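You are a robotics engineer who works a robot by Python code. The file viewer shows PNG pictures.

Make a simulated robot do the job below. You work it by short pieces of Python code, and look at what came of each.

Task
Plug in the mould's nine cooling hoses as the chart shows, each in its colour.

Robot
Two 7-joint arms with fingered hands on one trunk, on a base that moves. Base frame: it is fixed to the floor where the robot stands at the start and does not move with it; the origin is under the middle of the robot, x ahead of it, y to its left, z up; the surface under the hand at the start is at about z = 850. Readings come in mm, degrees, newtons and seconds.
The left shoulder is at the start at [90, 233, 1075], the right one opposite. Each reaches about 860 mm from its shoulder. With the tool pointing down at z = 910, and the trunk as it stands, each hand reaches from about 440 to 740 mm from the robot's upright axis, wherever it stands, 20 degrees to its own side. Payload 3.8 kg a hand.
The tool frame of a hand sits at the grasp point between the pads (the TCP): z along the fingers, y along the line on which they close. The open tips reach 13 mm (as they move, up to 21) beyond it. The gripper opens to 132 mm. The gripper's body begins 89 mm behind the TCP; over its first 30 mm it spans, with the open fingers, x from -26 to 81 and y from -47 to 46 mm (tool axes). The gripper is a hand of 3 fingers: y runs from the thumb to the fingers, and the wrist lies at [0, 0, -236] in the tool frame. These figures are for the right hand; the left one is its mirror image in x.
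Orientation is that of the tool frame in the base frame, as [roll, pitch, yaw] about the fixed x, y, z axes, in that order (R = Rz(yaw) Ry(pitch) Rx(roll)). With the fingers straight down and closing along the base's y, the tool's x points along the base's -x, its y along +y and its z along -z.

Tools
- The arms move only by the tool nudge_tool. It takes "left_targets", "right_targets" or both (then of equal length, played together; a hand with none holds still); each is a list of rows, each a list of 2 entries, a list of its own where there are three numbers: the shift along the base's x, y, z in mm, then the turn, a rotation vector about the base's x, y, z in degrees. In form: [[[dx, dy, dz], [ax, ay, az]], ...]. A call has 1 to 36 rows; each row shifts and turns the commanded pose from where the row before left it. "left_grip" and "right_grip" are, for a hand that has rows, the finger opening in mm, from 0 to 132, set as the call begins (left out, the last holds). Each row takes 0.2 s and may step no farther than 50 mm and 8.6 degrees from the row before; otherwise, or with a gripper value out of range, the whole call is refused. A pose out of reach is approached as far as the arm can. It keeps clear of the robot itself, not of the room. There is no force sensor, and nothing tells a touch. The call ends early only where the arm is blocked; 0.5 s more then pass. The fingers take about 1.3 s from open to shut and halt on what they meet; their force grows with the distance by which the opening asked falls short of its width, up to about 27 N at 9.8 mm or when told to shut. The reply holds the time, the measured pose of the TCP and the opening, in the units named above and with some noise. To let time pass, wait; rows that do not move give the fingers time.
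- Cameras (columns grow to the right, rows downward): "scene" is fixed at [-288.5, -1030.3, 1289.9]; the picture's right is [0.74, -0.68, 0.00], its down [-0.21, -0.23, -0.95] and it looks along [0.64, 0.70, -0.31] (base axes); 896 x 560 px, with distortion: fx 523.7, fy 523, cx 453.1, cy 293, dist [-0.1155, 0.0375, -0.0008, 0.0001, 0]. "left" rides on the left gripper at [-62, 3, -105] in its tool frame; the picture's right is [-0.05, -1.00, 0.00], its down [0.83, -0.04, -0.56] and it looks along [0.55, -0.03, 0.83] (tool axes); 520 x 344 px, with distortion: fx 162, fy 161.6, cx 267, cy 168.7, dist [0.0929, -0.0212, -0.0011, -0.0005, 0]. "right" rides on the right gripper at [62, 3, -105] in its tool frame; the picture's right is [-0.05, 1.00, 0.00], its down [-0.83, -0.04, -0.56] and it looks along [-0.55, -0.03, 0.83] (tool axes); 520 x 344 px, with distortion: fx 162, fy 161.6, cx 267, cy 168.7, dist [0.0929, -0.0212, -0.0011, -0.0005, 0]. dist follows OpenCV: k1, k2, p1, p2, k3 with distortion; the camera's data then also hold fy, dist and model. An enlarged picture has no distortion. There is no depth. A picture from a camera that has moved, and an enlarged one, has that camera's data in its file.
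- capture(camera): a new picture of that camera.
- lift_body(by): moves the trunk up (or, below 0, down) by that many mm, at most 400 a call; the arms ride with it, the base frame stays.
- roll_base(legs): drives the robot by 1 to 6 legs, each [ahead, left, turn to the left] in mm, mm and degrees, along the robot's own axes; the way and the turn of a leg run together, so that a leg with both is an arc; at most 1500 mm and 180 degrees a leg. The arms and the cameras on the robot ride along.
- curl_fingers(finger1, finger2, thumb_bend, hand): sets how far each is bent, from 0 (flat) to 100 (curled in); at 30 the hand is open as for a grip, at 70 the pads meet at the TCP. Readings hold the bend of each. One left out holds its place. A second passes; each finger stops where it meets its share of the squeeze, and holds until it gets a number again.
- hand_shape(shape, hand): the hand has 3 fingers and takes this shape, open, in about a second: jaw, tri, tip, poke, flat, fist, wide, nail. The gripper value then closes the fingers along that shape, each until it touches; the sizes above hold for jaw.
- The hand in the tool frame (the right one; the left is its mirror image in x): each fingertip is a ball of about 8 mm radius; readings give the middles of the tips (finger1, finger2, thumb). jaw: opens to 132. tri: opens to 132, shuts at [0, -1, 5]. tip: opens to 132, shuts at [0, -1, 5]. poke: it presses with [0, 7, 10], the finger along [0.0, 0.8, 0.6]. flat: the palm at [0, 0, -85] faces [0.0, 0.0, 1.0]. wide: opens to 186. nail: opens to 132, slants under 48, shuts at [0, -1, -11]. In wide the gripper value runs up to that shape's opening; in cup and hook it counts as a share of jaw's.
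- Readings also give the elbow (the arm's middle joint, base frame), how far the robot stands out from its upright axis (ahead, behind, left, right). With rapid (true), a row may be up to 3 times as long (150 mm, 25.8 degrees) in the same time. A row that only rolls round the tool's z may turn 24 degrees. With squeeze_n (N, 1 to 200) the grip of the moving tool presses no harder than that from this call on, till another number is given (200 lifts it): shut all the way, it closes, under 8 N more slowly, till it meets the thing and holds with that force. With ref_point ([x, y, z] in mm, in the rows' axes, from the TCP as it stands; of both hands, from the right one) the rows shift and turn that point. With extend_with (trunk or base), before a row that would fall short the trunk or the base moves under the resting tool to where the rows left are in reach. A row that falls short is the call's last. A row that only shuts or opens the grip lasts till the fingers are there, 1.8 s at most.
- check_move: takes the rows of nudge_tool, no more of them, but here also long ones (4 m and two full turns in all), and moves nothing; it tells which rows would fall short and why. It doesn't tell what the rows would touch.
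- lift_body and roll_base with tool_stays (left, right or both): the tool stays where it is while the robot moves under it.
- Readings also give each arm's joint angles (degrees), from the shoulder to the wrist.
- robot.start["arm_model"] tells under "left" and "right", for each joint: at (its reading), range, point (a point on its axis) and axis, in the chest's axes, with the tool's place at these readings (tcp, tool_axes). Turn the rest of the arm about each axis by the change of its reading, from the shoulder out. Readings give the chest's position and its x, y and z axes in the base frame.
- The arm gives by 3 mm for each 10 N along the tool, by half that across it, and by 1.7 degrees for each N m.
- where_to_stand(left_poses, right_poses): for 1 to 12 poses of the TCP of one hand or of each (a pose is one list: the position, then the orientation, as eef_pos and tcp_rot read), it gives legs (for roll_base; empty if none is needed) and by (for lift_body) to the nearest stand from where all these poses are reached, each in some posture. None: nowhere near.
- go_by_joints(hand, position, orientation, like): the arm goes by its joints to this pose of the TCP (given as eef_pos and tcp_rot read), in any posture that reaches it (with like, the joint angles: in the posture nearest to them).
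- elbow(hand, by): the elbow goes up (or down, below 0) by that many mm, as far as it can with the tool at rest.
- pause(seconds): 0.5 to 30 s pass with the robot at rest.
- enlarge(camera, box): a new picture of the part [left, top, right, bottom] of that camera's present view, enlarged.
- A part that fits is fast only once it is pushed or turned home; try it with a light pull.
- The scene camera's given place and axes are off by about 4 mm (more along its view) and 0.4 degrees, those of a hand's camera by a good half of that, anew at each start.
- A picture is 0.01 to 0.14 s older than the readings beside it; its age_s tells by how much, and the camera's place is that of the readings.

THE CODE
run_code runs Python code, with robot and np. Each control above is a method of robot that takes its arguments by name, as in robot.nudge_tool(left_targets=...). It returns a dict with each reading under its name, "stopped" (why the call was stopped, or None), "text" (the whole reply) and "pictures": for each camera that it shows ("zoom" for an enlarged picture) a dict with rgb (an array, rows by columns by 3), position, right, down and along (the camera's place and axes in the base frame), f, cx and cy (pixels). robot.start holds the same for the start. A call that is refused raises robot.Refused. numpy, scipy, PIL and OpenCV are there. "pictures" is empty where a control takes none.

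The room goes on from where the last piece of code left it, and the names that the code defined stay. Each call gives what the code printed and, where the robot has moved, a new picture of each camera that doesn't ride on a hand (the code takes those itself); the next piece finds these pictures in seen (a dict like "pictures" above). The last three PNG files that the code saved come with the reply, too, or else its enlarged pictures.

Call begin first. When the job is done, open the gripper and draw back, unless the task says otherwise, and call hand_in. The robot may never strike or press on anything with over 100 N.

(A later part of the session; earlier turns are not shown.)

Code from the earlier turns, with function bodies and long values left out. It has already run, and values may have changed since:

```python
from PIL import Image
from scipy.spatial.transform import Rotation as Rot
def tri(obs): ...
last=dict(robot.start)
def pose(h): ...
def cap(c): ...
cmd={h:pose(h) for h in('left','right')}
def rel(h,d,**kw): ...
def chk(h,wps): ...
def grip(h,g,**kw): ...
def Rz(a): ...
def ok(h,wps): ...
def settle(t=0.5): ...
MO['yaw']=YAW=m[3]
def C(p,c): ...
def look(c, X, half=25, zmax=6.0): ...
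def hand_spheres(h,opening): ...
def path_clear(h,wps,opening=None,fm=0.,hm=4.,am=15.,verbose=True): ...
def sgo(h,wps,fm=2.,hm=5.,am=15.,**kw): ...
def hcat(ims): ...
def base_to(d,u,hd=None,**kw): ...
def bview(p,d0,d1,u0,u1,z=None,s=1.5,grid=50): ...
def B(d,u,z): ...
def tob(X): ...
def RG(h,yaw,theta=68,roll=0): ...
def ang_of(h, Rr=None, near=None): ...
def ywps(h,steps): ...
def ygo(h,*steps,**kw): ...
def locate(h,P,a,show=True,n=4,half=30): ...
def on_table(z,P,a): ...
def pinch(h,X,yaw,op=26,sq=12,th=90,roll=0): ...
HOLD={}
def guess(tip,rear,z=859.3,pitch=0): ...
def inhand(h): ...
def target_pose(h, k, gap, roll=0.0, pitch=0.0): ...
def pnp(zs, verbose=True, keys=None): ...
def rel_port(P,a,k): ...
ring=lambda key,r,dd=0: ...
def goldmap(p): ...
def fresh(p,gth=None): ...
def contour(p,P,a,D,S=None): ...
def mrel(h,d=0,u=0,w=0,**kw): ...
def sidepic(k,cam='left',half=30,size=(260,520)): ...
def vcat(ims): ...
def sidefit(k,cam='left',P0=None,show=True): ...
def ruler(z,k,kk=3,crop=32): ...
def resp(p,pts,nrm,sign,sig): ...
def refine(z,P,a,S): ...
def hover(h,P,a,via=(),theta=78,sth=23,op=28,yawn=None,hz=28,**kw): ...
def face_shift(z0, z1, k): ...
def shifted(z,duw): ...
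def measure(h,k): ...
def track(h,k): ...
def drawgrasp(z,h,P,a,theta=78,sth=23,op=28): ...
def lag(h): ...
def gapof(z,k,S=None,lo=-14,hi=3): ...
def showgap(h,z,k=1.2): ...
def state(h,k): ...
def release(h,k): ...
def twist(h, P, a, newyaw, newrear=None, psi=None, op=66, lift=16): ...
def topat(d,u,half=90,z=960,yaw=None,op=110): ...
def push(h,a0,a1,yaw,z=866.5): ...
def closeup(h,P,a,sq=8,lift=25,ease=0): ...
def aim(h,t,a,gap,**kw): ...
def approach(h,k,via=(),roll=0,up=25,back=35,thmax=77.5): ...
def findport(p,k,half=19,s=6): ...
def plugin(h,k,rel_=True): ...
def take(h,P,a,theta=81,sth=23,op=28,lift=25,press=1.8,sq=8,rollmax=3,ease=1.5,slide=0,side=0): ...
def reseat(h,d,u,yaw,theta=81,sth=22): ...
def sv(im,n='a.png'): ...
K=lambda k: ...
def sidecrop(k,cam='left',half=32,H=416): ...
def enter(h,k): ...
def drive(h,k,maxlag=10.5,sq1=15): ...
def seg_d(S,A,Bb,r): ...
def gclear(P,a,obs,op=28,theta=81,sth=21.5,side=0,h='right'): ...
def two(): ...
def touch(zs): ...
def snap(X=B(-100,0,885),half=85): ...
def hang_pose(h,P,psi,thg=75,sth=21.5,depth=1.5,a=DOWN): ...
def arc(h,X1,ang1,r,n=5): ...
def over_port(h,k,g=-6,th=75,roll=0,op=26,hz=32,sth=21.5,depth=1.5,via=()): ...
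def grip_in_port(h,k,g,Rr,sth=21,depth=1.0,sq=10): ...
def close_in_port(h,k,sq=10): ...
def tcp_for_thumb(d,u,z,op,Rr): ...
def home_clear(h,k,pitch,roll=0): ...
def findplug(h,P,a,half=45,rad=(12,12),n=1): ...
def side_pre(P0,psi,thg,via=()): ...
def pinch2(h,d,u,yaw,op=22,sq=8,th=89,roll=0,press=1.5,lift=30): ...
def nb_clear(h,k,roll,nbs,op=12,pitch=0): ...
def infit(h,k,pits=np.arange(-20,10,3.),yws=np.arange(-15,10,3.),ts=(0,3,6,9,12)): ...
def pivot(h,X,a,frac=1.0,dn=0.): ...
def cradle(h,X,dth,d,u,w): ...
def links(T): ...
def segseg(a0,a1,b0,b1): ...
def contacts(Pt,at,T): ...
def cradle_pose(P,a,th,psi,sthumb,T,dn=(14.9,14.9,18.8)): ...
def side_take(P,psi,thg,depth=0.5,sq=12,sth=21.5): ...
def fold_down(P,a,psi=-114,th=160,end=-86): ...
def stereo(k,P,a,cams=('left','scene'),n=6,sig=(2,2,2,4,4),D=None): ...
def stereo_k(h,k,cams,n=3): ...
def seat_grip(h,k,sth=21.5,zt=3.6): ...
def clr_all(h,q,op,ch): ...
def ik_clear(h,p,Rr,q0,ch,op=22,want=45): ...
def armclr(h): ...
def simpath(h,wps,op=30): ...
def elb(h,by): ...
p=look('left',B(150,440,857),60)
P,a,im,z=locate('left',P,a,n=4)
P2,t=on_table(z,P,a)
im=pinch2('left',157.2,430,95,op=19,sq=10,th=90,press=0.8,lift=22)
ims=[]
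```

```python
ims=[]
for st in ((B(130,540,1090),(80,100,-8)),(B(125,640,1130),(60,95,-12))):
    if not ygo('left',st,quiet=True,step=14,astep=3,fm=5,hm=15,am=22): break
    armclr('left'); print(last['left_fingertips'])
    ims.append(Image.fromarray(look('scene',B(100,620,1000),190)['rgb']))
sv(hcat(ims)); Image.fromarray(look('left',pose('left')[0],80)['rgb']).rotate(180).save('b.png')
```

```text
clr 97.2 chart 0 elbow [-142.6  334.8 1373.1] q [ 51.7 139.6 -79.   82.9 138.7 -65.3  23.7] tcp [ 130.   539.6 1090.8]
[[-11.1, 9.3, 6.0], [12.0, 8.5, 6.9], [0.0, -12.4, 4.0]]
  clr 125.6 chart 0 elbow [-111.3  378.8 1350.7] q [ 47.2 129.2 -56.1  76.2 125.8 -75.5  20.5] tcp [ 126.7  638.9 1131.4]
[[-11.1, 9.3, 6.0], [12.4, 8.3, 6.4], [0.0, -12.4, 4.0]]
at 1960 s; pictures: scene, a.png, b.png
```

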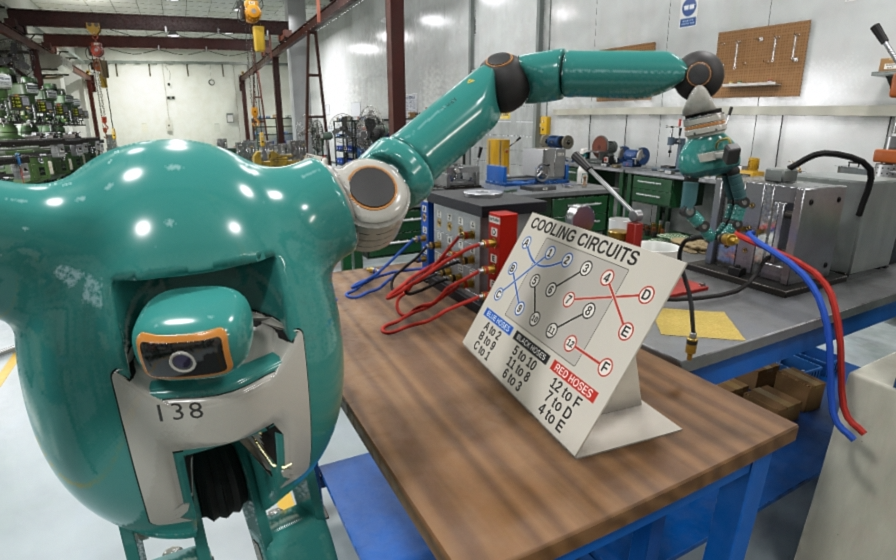

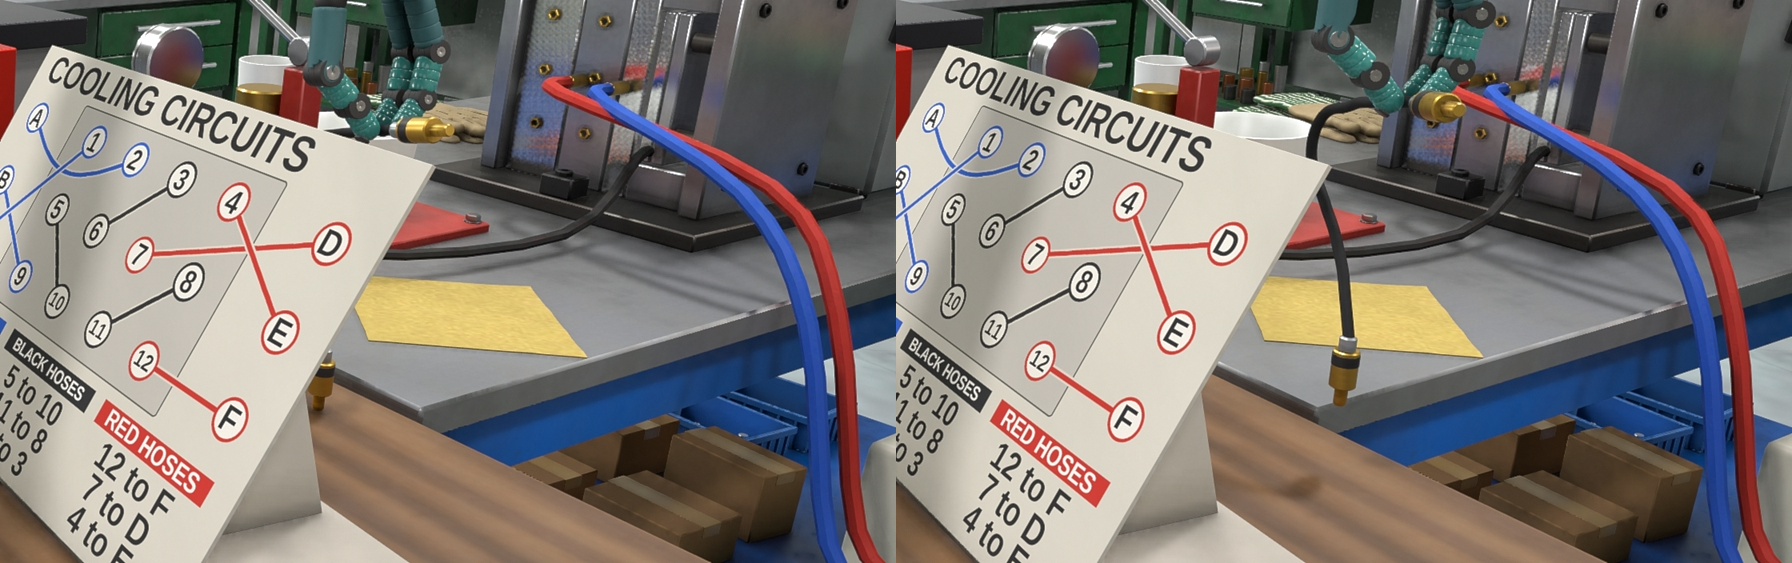

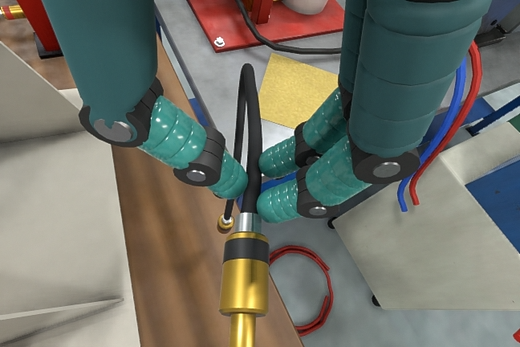

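```python
steps=[(B(95,735,1150),(22,90,-10)),(B(-20,768,1150),(5,86,-8)),(B(-140,768,1140),(0,86,-6)),(B(-250,750,1130),(0,88,-5))]
w=ywps('left',steps); print(chk('left',w).split('\n')[0][:250]); print(simpath('left',w,0))
ims=[]
if ok('left',w):
    for st in steps:
        if not ygo('left',st,quiet=True,step=14,astep=3,fm=10,hm=15,am=22): break
        armclr('left'); print(last['left_fingertips']); ims.append(Image.fromarray(look('scene',pose('left')[0]-[0,0,120],190)['rgb']))
    sv(vcat([hcat(ims[:2]),hcat(ims[2:])]) if len(ims)==4 else hcat(ims))
```

```text
every row is in reach
[(0, 97, [49, 120, -44, 71, 116, -86, 9]), (0, 103, [61, 107, -38, 65, 101, -99, -4]), (0, 37, [63, 107, -35, 89, 103, -100, 4]), (0, 106, [67, 103, -33, 109, 107, -103, 22]), (0, 96, [75, 94, -33, 124, 112, -105, 46])]
  clr 109.5 chart 42 elbow [ -67.8  457.4 1278.5] q [  54.4  106.   -29.8   64.6   99.8 -100.1   -3.8] tcp [  96.5  733.1 1150. ]
[[-11.1, 9.3, 6.0], [12.4, 8.3, 6.4], [0.0, -12.4, 4.0]]
  clr 106.3 chart 0 elbow [ -69.2  459.3 1276.8] q [  55.5  105.7  -26.    88.4  101.6 -101.7    4. ] tcp [ -18.8  769.1 1152.5]
[[-11.1, 9.3, 6.0], [12.4, 8.3, 6.4], [0.0, -12.4, 4.0]]
  clr 95.9 chart 42 elbow [ -65.3  482.5 1262.3] q [  60.   100.3  -23.   108.2  104.8 -106.4   23.2] tcp [-139.7  767.6 1141.5]
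[[-11.1, 9.3, 6.0], [12.4, 8.3, 6.4], [0.0, -12.4, 4.0]]
  clr 87.7 chart 42 elbow [ -68.2  530.7 1255.7] q [  71.2   91.3  -29.   122.9  110.4 -107.4   46.8] tcp [-251.5  751.5 1130.8]
[[-11.8, 8.5, 5.2], [12.4, 8.3, 6.4], [0.0, -12.4, 4.0]]
at 1978 s; pictures: scene, a.png
```

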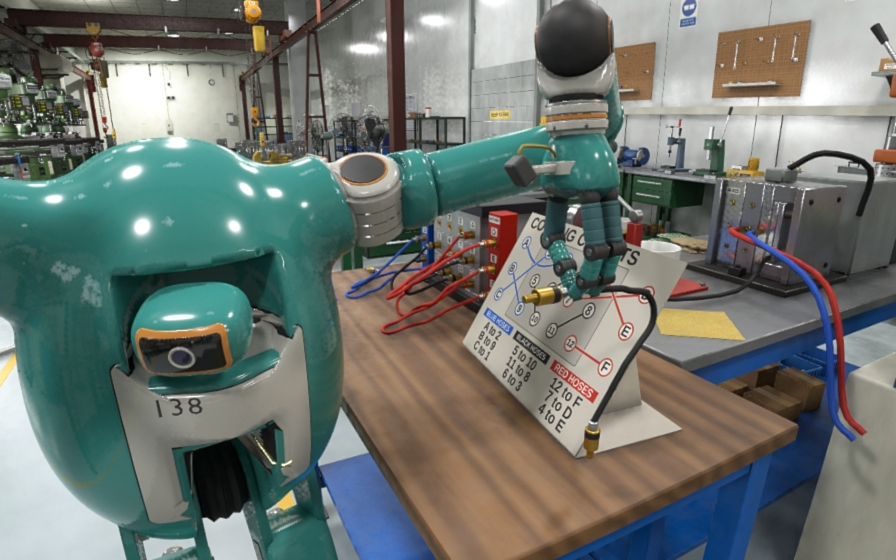

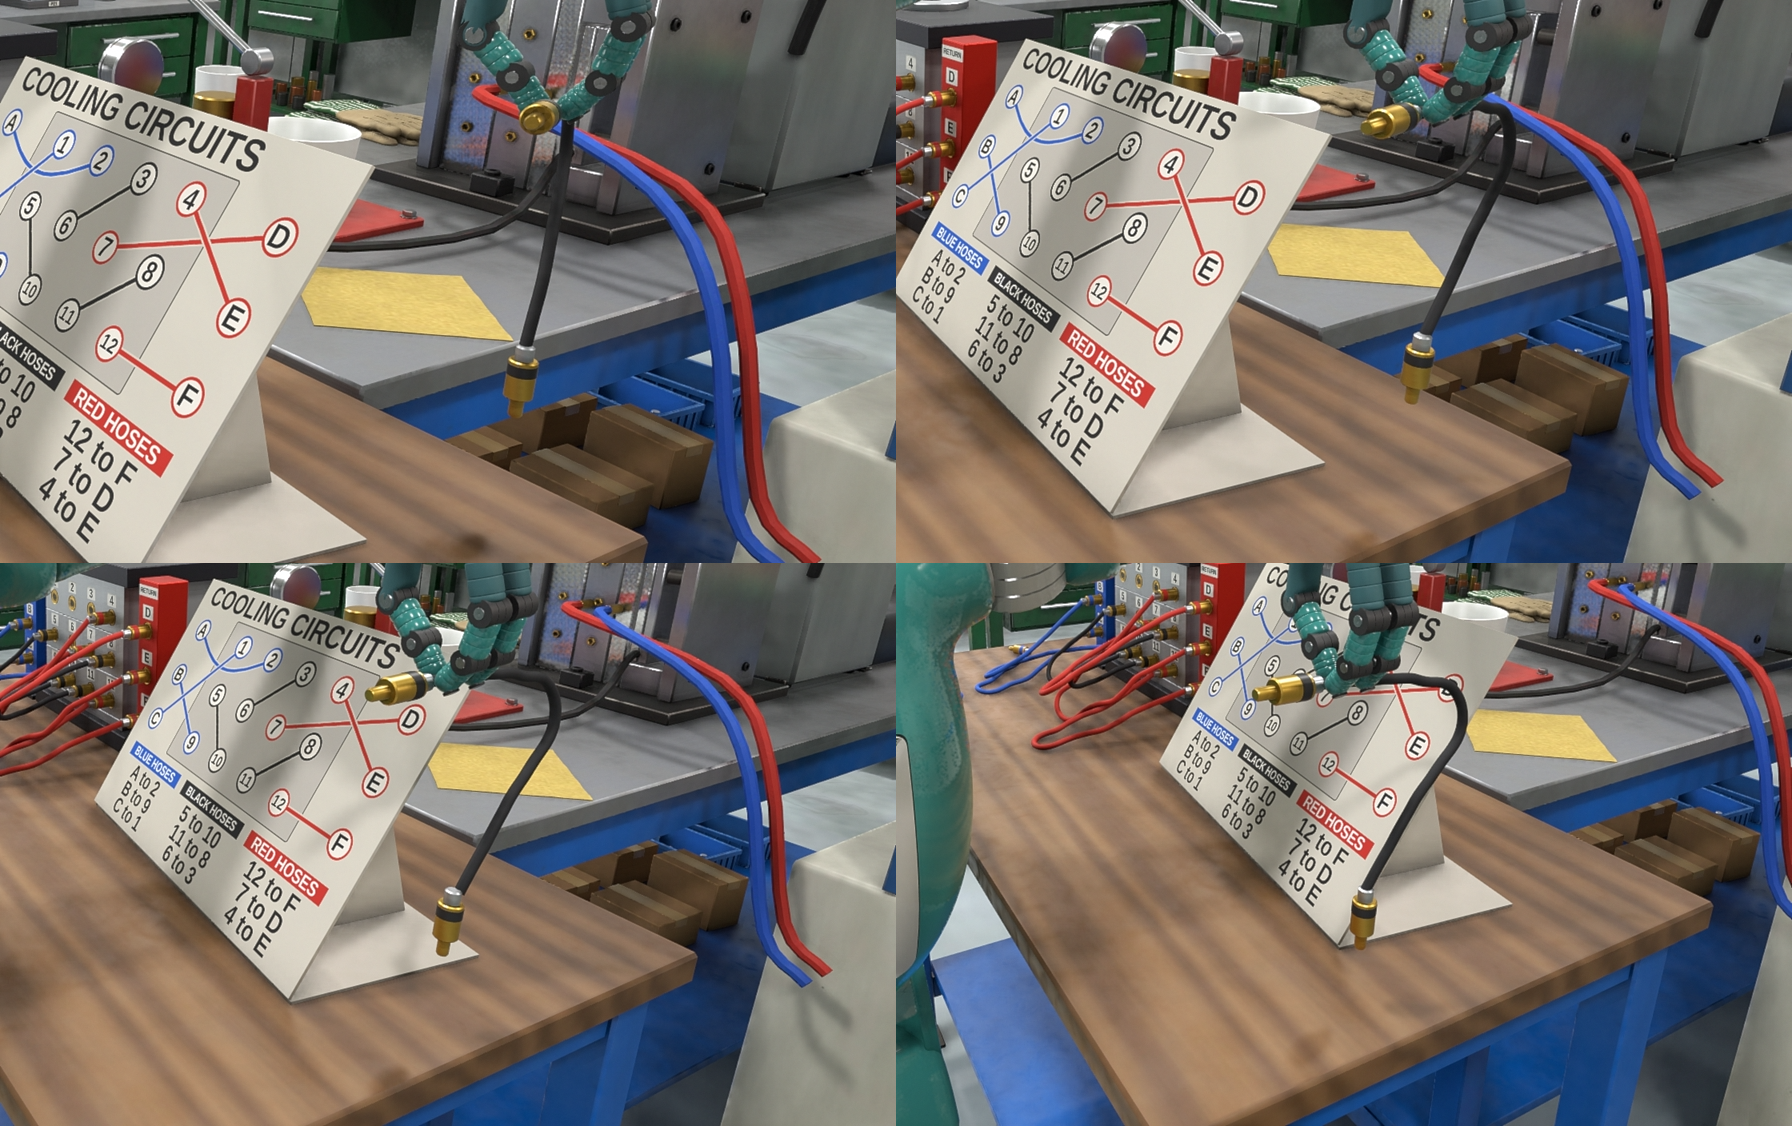

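```python
x,y,h0=last['robot x, y, heading']; pr=np.array([x,y,0])+Rz(h0)@np.array([300,-420,1180.])
print(sgo('right',[(pr,None)],quiet=True))
base_to(-630,262,h0)
print(tob(pose('left')[0]),last['left_fingertips'])
print(ygo('left',(B(-255,540,1135),(0,88,0)),quiet=True,step=14,astep=3))
base_to(-660,330,YAW-42,tool_stays='left'); armclr('left'); print(ang_of('left'),last['left_fingertips'])
```

```text
True
base [-632.2  256.1] -96.6 [387.0, 280.0, 601.0, 621.0]
[-263.8  542.4 1129.5] [[-11.8, 8.5, 5.2], [12.4, 8.3, 6.4], [0.0, -12.4, 4.0]]
True
base [-633.6  331.8] -57.6 [469.0, 280.0, 423.0, 621.0]
  clr 145.1 chart 42 elbow [-152.8  299.6 1243.1] q [  98.    46.7  -48.1   99.9  100.3 -115.2   29.6] tcp [-255.8  542.6 1135.8]
[-0.6 88.2 -0.1] [[-11.8, 8.5, 5.2], [12.4, 8.3, 6.4], [0.0, -12.4, 4.0]]
at 1992 s; pictures: scene
```

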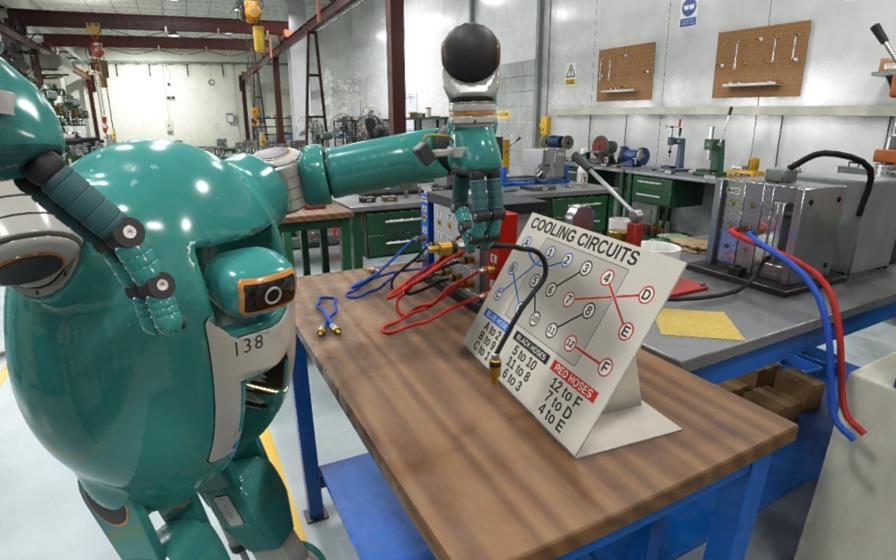

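```python
elb('left',70); armclr('left')
print(ygo('left',(B(-255,430,1135),(0,82,5)),quiet=True,step=14,astep=3)); armclr('left')
base_to(-660,400,YAW,tool_stays='left'); armclr('left'); print(ang_of('left'),last['left_fingertips'],tob(pose('right')[0]),ang_of('right'))
```

```text
err [ 0.4  0.2 -0.3]
  clr 196.4 chart 42 elbow [-157.7  271.8 1311.1] q [ 110.9   54.   -67.9  100.4  109.8 -100.9   25.6] tcp [-255.5  542.3 1135.5]
True
  clr 206.8 top 42 elbow [-156.6  184.9 1331.1] q [ 114.6   69.1  -70.5  121.2  115.2 -102.9   31.1] tcp [-256.2  431.7 1135.3]
base [-633.2  405.9] -14.3 [411.0, 280.0, 318.0, 620.0]
  clr 253.8 chart 17 elbow [-308.7  152.2 1329.8] q [ 119.    33.7  -69.3   97.6  106.  -100.4    1.1] tcp [-254.8  427.1 1136.1]
[ 1.  82.1  5. ] [[-11.8, 8.5, 5.2], [12.4, 8.3, 6.4], [0.0, -12.4, 4.0]] [-325.7  813.1 1182. ] [-19.8  75.   -0. ]
at 2005 s; pictures: scene
```

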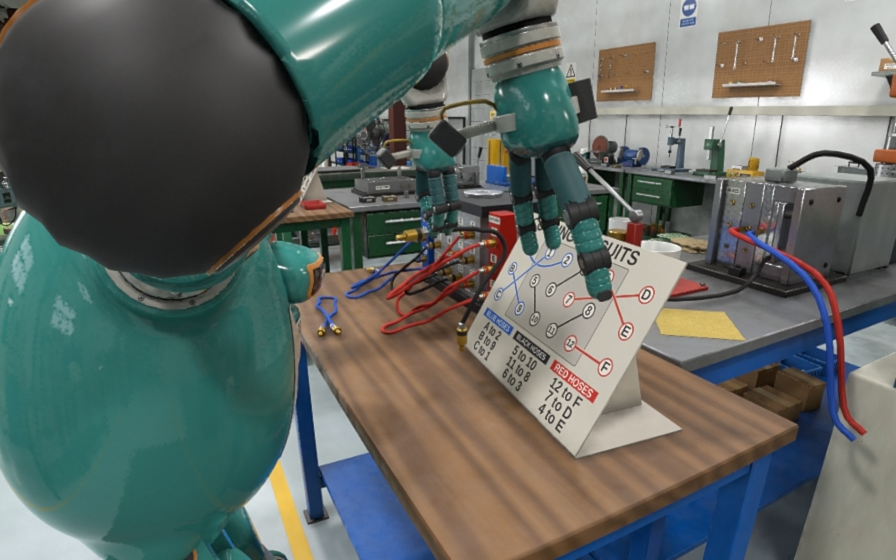

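```python
print(ygo('left',(B(-232,490,1155),(15,84,6)),quiet=True,step=12,astep=3)); armclr('left')
print(ygo('right',(B(-290,740,1080),(-70,105)),(B(-270,700,1020),(-105,130)),grip=34,quiet=True)); settle(1.5)
pl=look('left',pose('left')[0]-[0,0,200],120); pr_=look('right',pose('left')[0]-[0,0,200],120)
sv(hcat([Image.fromarray(z['rgb']).rotate(180).resize((936,619),Image.BICUBIC) for z in (pl,pr_)])); print(pl['rgb'].shape,pr_['rgb'].shape)
```

```text
True
  clr 233.5 chart 17 elbow [-322.5  230.2 1349.1] q [ 126.2   21.1  -75.    74.2  110.6 -101.8    5.1] tcp [-233.5  489.6 1155.3]
True
(347, 520, 3) (347, 520, 3)
at 2014 s; pictures: scene, a.png
```

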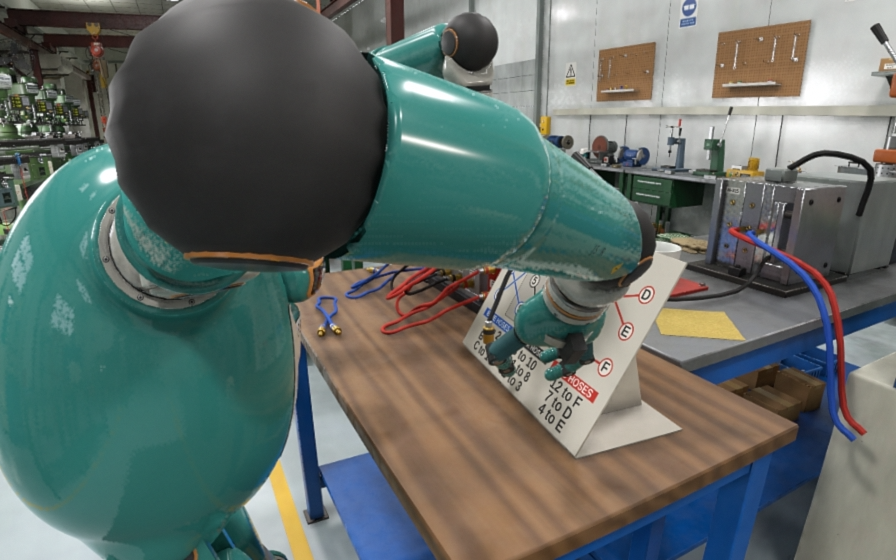

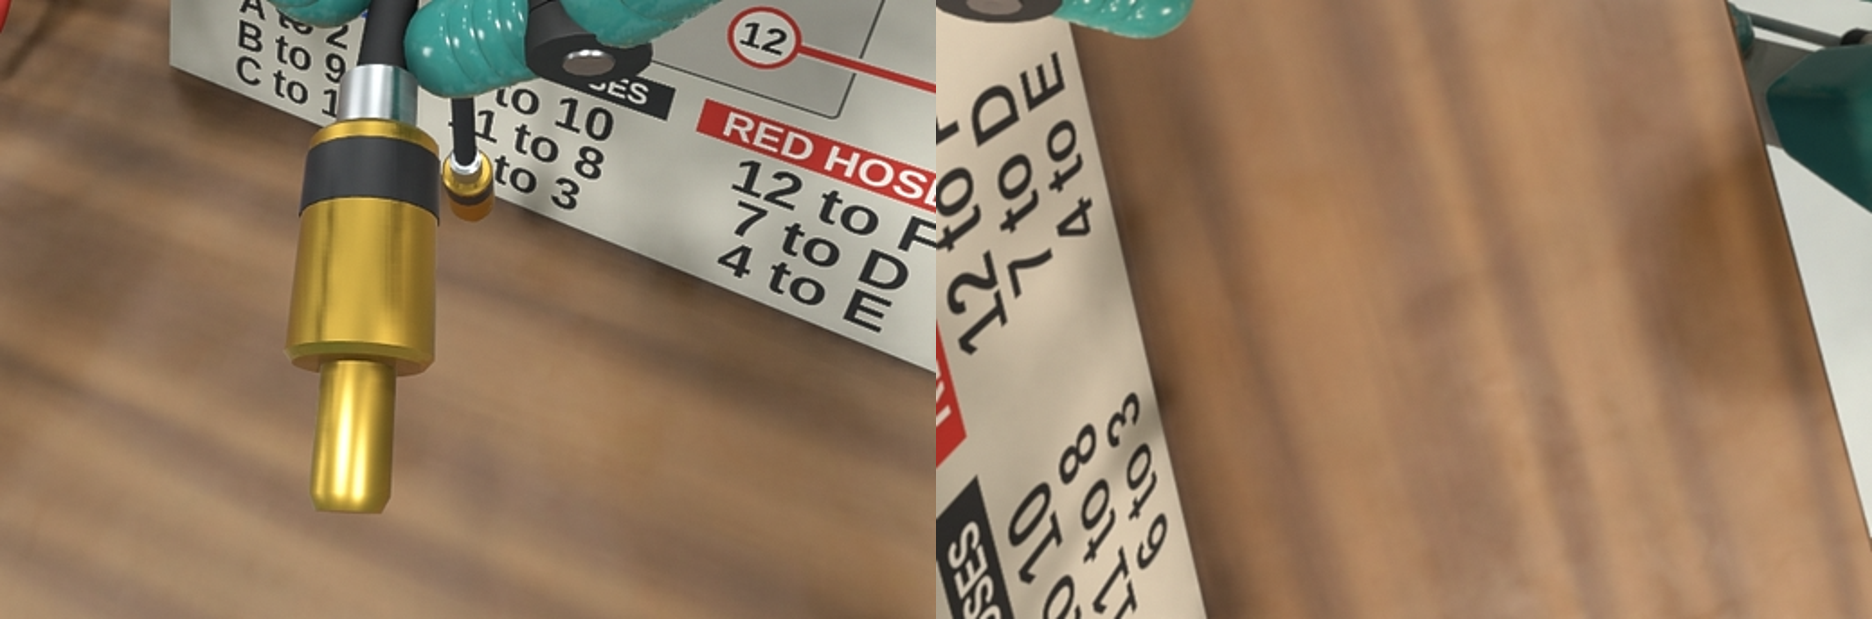

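```python
ps=C(cap('scene'),'scene'); X,res=tri([(pl,np.array([519-466/1.8,346-166/1.8])),(ps,np.array([489.,322.]))]); print(tob(X),res)
P0=X-[0,0,37]
r=side_pre(P0,-114,70)
if r:
    P,a,im,sc=r; sv(im); print(tob(P),tob(P0),last['right_joint angles'])
```

```text
[-190.1  478.1  981.4] [1.9 1.9]
right [ 235.3 -549.3  993.3] [-179.7  -70.2   50.5] e [ 0.4 -0.8  0.8] [ 0.2 -0.  -0.3] open 34.2 q [45.9, 89.1, -58.0, 126.6, 164.9, -12.6, -1.8]
plug [-189.6  472.2  943.3] [-0. -0. -1.] [0.272, 0.271, 0.271, 0.271]
[-190.7  475.   946.1] [-190.1  478.1  944.4] [45.8, 89.1, -58.0, 126.6, 165.0, -12.6, -1.9]
at 2016 s; pictures: scene, a.png
```

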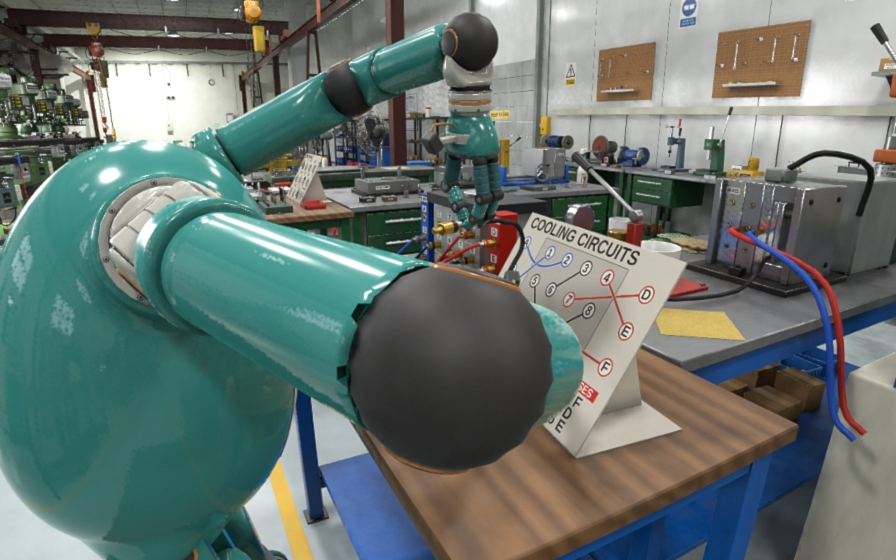

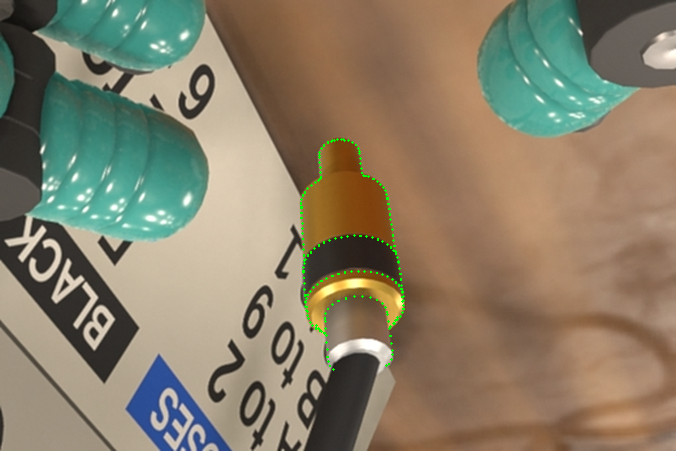

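```python
settle(1.0); im=side_take(P,-114,70,depth=0.0,sq=12); sv(im)
```

```text
plug [-190.8  472.7  943.9] [-110.3  -89.1] scores [0.261, 0.261, 0.26]
plug [-188.9  473.3  943.9] [-106.9  -89.2] scores [0.256, 0.256]
 off [ 1.6  1.5 10.2]
plug [-191.9  474.1  944.9] [-113.8  -89.2] scores [0.251, 0.251]
 off [-0.9 -0.7 -3.9]
plug [-190.3  472.5  944.2] [-111.5  -89.2] scores [0.254, 0.103]
 off [ 0.6 -0.3  1.8]
plug [-190.6  474.9  944.9] [-115.6  -89.2] scores [0.252, 0.252]
 off [-0.1  1.2 -2. ]
plug [-191.   473.7  944.5] [-121.7  -89.3] scores [0.255, 0.254]
 off [ 0.5 -1.4  1.2]
plug [-190.2  473.2  945.3] [-110.6  -89.1] scores [0.253, 0.253]
 off [ 1.4  1.1 -0.5]
plug [-189.7  474.   945. ] [-117.7  -89.1] scores [0.253, 0.253]
 off [-0.1  1.1 -0.2]
in hand P [-22.    1.   13.7] theta 71.0 side 0.0 s [34.1 12.2 23.8] rad [22.4 22.4 24.8] lat [-9.6 11.5  3.8]
right open 13.4 [[11.4, 13.9, 5.4], [-11.8, 16.2, 4.9], [0.1, -14.0, 3.3]]
13.0 [[11.1, 11.6, 5.0], [-11.7, 15.5, 4.9], [0.1, -14.0, 3.3]] [61.5, 76.9, -74.0, 123.3, 144.0, -2.4, 18.9]
plug [-189.6  474.1  944.2] [138.9 -86.5] scores [0.257, 0.257, 0.256]
in hand P [-22.8   1.2  13.9] theta 69.1 side -3.3 s [35.3 14.3 24.2] rad [ 9.2 14.2 16.7] lat [-24.2  18.3   6. ]
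at 2030 s; pictures: scene, a.png
```

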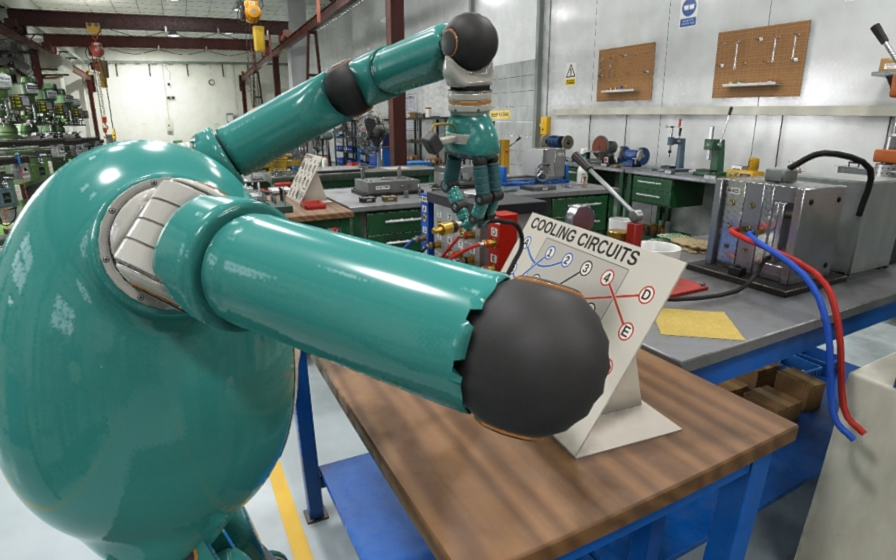

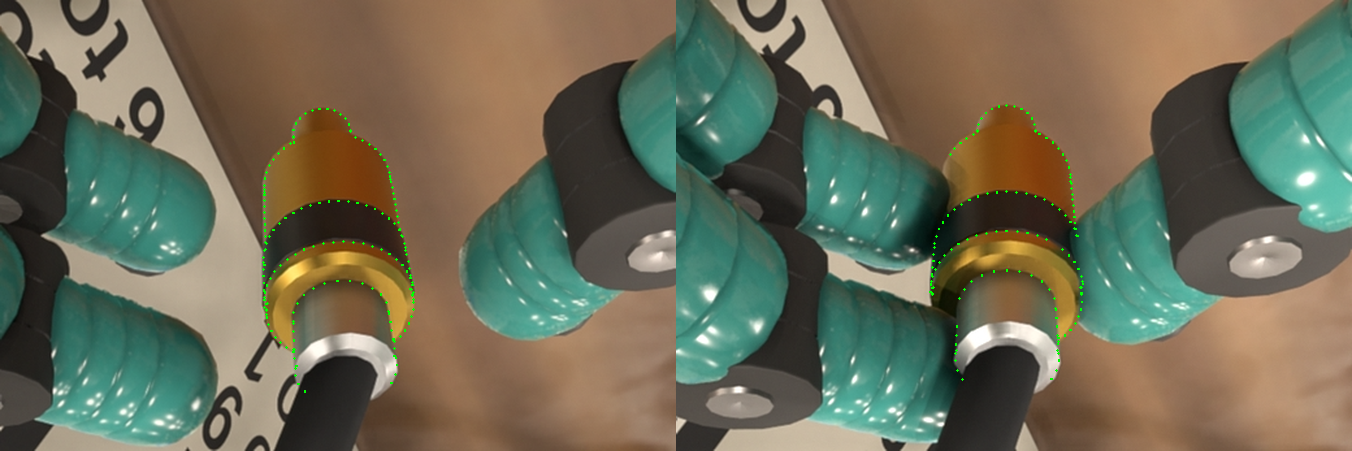

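```python
def hh(pl,Rl,pr,Rr,ol=10,or_=12):
    A=hand_spheres('left',ol); Bq=hand_spheres('right',or_); Pa=pl+A[:,:3]@Rl.T; Pb=pr+Bq[:,:3]@Rr.T
    return (np.linalg.norm(Pa[:,None]-Pb[None],axis=2)-A[:,3][:,None]-Bq[:,3][None]).min()
def seq_check(seq):
    st={h:(cmd[h][0],ang_of(h)) for h in ('left','right')}
    for h,p,an in seq:
        an=np.array(list(an)+[0]*(3-len(an)),float); p0,a0=st[h]; m=1e9
        for t in (0.25,0.5,0.75,1):
            st[h]=(p0+(p-p0)*t,a0+(an-a0)*t); m=min(m,hh(st['left'][0],RG('left',*st['left'][1]),st['right'][0],RG('right',*st['right'][1])))
        Pt,at=HOLD['right']; rear=st['right'][0]+RG('right',*st['right'][1])@(Pt-38*at)
        print(h,'hands',round(m),'span',round(np.linalg.norm(rear-st['left'][0])))
    for h in ('left','right'):
        w=ywps(h,[(p,an) for k,p,an in seq if k==h])
        if w: print(h,chk(h,w).split('\n')[0][:220],path_clear(h,w,None,5,10,15))
seq=[('left',B(-240,330,1100),(-35,85,0)),('right',B(-205,485,1000),(-105,135)),('left',B(-250,290,1010),(-55,75,0)),('right',B(-225,480,1080),(-80,100)),
     ('left',B(-255,300,950),(-65,55,0)),('right',B(-230,420,1170),(-45,78)),('left',B(-255,340,965),(-70,30,0)),('right',B(-225,370,1215),(-30,72))]
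seq_check(seq)
```

```text
left hands 81 span 194
right hands 122 span 178
left hands 135 span 194
right hands 118 span 193
left hands 132 span 215
right hands 152 span 244
left hands 155 span 214
right hands 161 span 248
left every row is in reach True
right right hand would fall short: row 3, 4, 5, 6 (row 3: the arm would meet the other arm; short by 42.0 mm and 22.0 degrees; the last pose is in reach with the trunk moved by -100.0 mm; with extend_with the robot looks for a True
at 2030 s; pictures: scene
```

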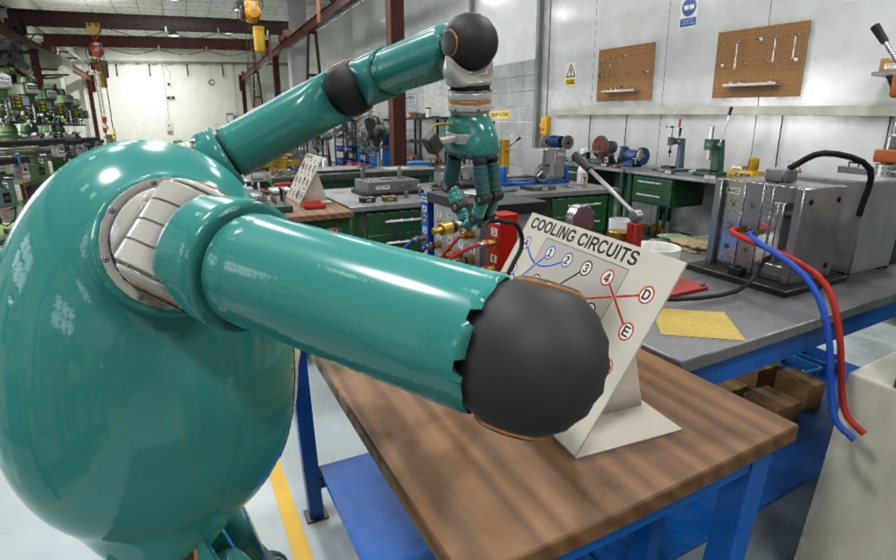

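```python
def run_seq(seq,step=16,astep=5):
    for h,p,an in seq:
        if not ygo(h,(p,an),quiet=True,step=step,astep=astep,fm=4,hm=8,am=15): print('STOP at',h,tob(p)); return False
        if last['right_opening']<6: print('RIGHT LOST'); return False
    return True
ims=[]
if run_seq(seq[:4]):
    ims.append(inhand('right')); snap(B(-230,400,1000),180)
    if run_seq(seq[4:]): ims.append(inhand('right')); snap(B(-230,400,1050),180)
sv(vcat([hcat(ims[:2]),hcat(ims[2:])]) if len(ims)==4 else hcat(ims)); print(last['left_fingertips'],last['left_joint angles'],last['right_joint angles'])
```

```text
plug [-219.7  500.5 1060.9] [-83.3 -33.1] scores [0.227, 0.227, 0.226]
in hand P [-21.9   0.1  13.8] theta 66.8 side -2.4 s [35.7 12.8 24.7] rad [12.8 15.1 14.3] lat [-24.2  18.3   4.4]
plug [-201.9  383.8 1206.5] [-34.8  -6.3] scores [0.254, 0.252, 0.252]
in hand P [-23.   -0.3  15.7] theta 65.9 side -4.7 s [37.9 15.6 26. ] rad [11.3 15.9 15.2] lat [-23.3  19.5   7.6]
[[-11.8, 9.0, 5.8], [11.8, 8.0, 4.4], [0.0, -12.4, 4.0]] [55.2, 75.4, -64.6, 132.4, 72.7, -19.1, -90.3] [147.1, 32.8, -100.8, 85.3, 125.4, -85.9, 13.2]
at 2054 s; pictures: scene, a.png
```

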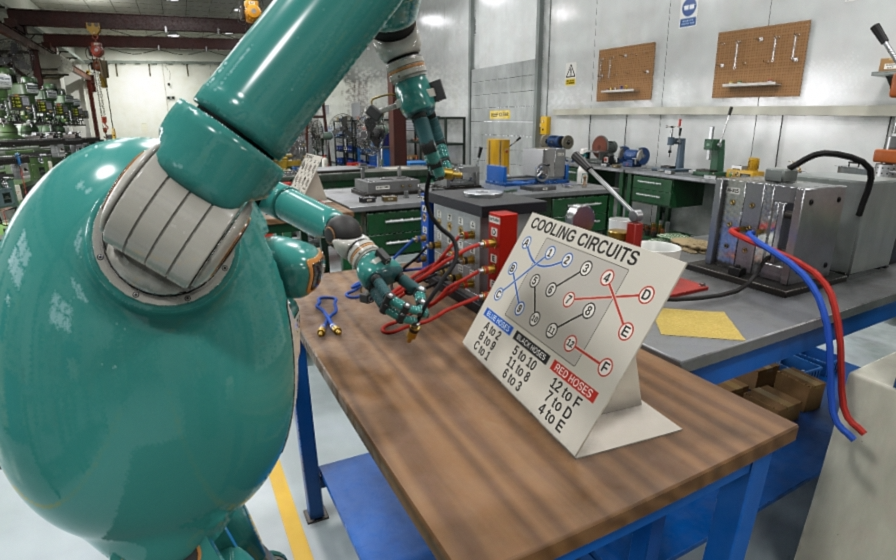

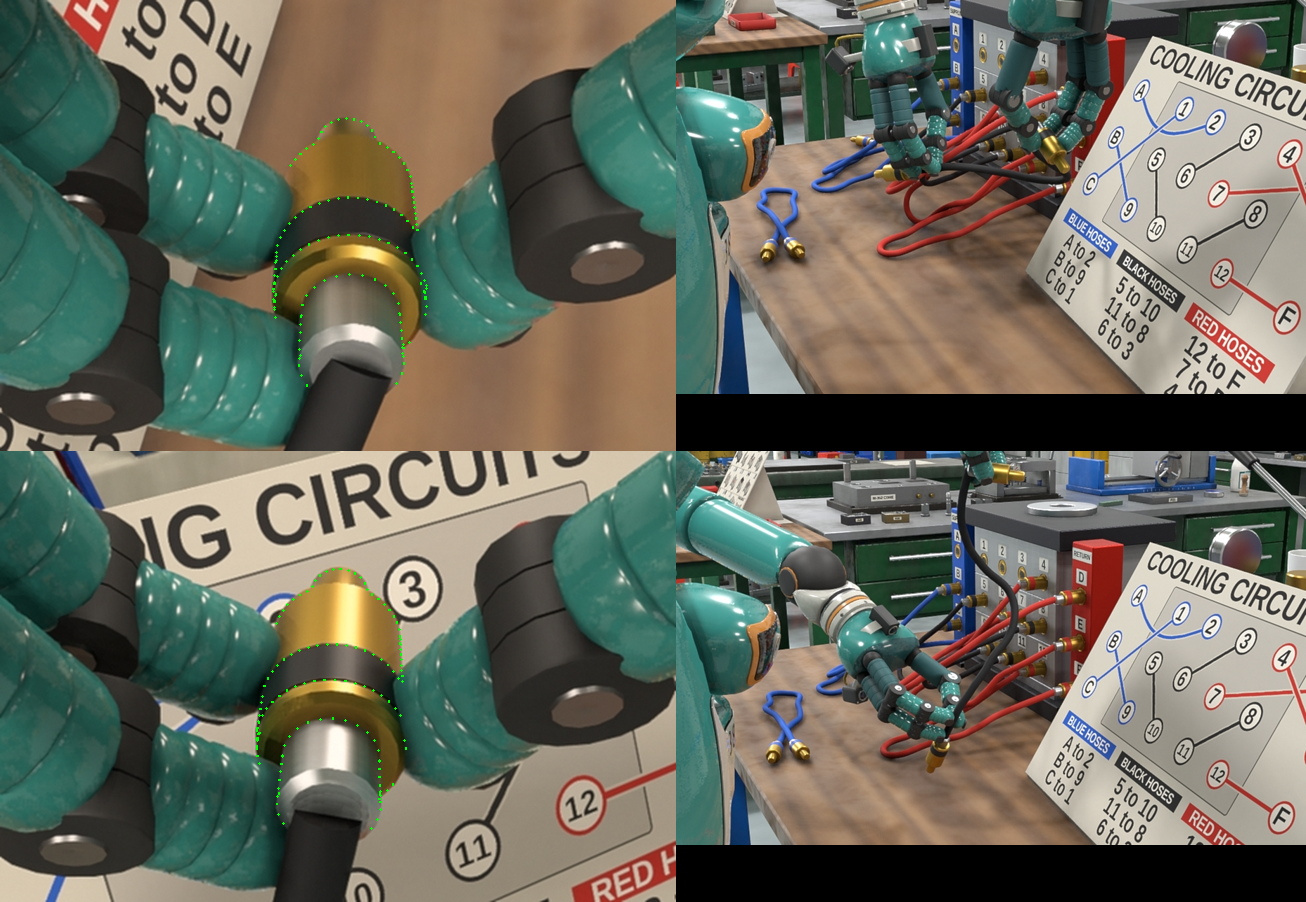

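```python
for g in (10,45): grip('left',g,squeeze_n=200)
Rl=cmd['left'][1]; p1=cmd['left'][0]-Rl[:,2]*95+[0,0,15]
print(sgo('left',[(p1,None)],quiet=True,step=20))
wps=[(p1,Rl@Rot.from_rotvec([0,0,np.radians(a)]).as_matrix()) for a in (45,90,135,180)]
print(chk('left',wps).split('\n')[0][:200]); print(sgo('left',wps,quiet=True,astep=8.5)); print(ang_of('left'),last['left_joint angles'],tob(pose('left')[0]))
ims=[inhand('right')]; snap(B(-240,360,1030),170); ims.append(Image.fromarray(look('left',B(-240,360,970),90)['rgb']).rotate(180)); sv(hcat(ims))
```

```text
left open 10.1 [[-11.5, 12.6, 5.0], [11.9, 14.1, 5.1], [0.3, -14.4, 4.1]]
left open 44.1 [[-11.4, 29.5, 4.5], [12.3, 30.5, 5.5], [1.1, -32.2, 3.8]]
True
left hand would fall short: row 2, 3, 4 (row 2: joint 7 at its end (1 is at the shoulder); short by 1.0 mm and 30.0 degrees; another posture of the arm reaches the last pose; with extend_with the robo
CHK left hand would fall short: row 2, 3, 4 (row 2: joint 7 at its end (1 is at the shoulder); short by 1.0 mm and 30.0 degrees; another posture of the arm reaches the last pose; with extend_with the robot looks for a place from which the rows are in reach)
False
[-70.  30.   0.] [47.0, 97.0, -51.1, 137.9, 126.0, -19.1, -135.6] [-284.2  261.8 1027.4]
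plug [-201.7  383.7 1206.8] [-34.2  -5.4] scores [0.253, 0.253, 0.253]
in hand P [-22.8   0.1  15. ] theta 66.9 side -4.1 s [37.3 14.8 25.5] rad [11.4 15.6 15.2] lat [-23.1  18.5   7. ]
at 2067 s; pictures: scene, a.png
```

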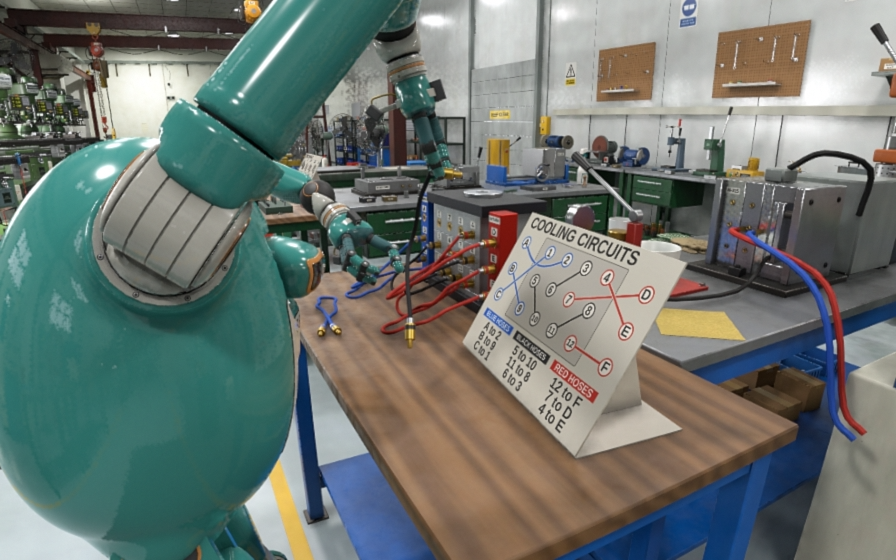

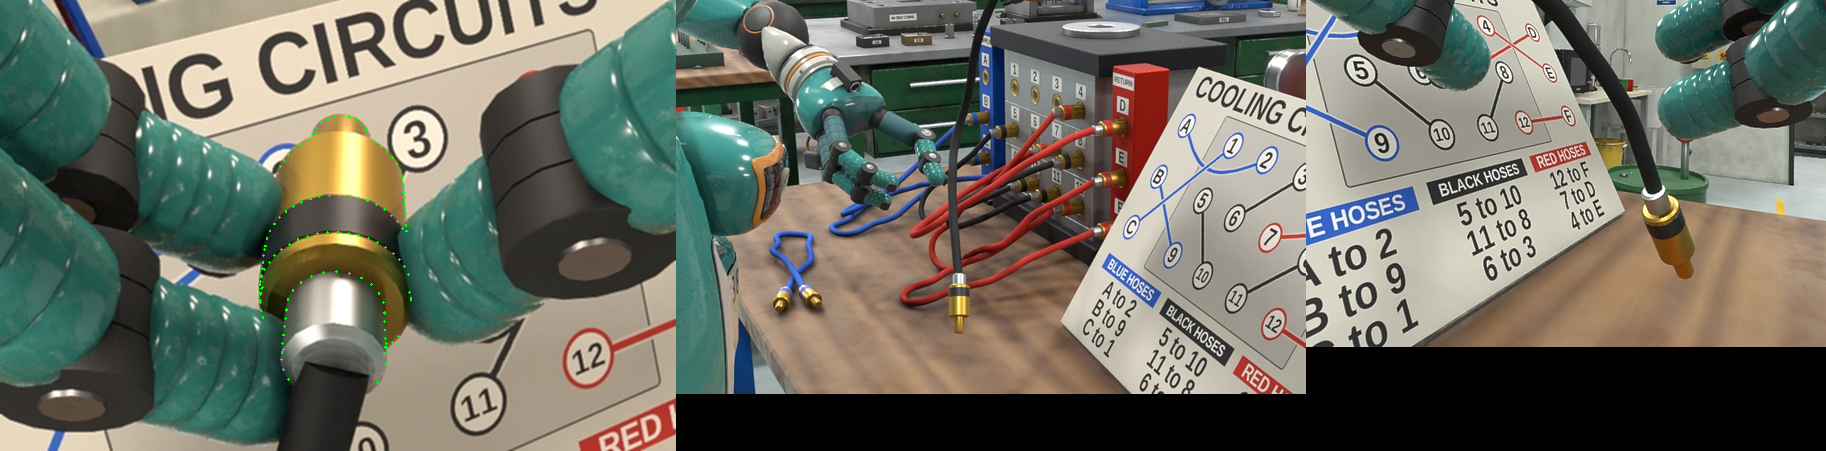

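```python
wps=[(p1,Rl@Rot.from_rotvec([0,0,np.radians(a)]).as_matrix()) for a in (-45,-90,-135,-180)]
print(sgo('left',wps,quiet=True,astep=8.5)); print(ang_of('left'),last['left_joint angles'],tob(pose('left')[0])); settle(1.5)
zl=look('left',B(-240,360,960),80); zs=look('scene',B(-240,360,990),90)
sv(hcat([Image.fromarray(zl['rgb']).resize((1040,694),Image.BICUBIC),Image.fromarray(zs['rgb'])])); print(zs['rgb'].shape)
```

```text
True
[110. 150.   0.] [81.2, 99.4, -90.1, 138.1, 145.0, -14.3, 24.9] [-284.   261.2 1027.7]
(563, 896, 3)
at 2075 s; pictures: scene, a.png
```

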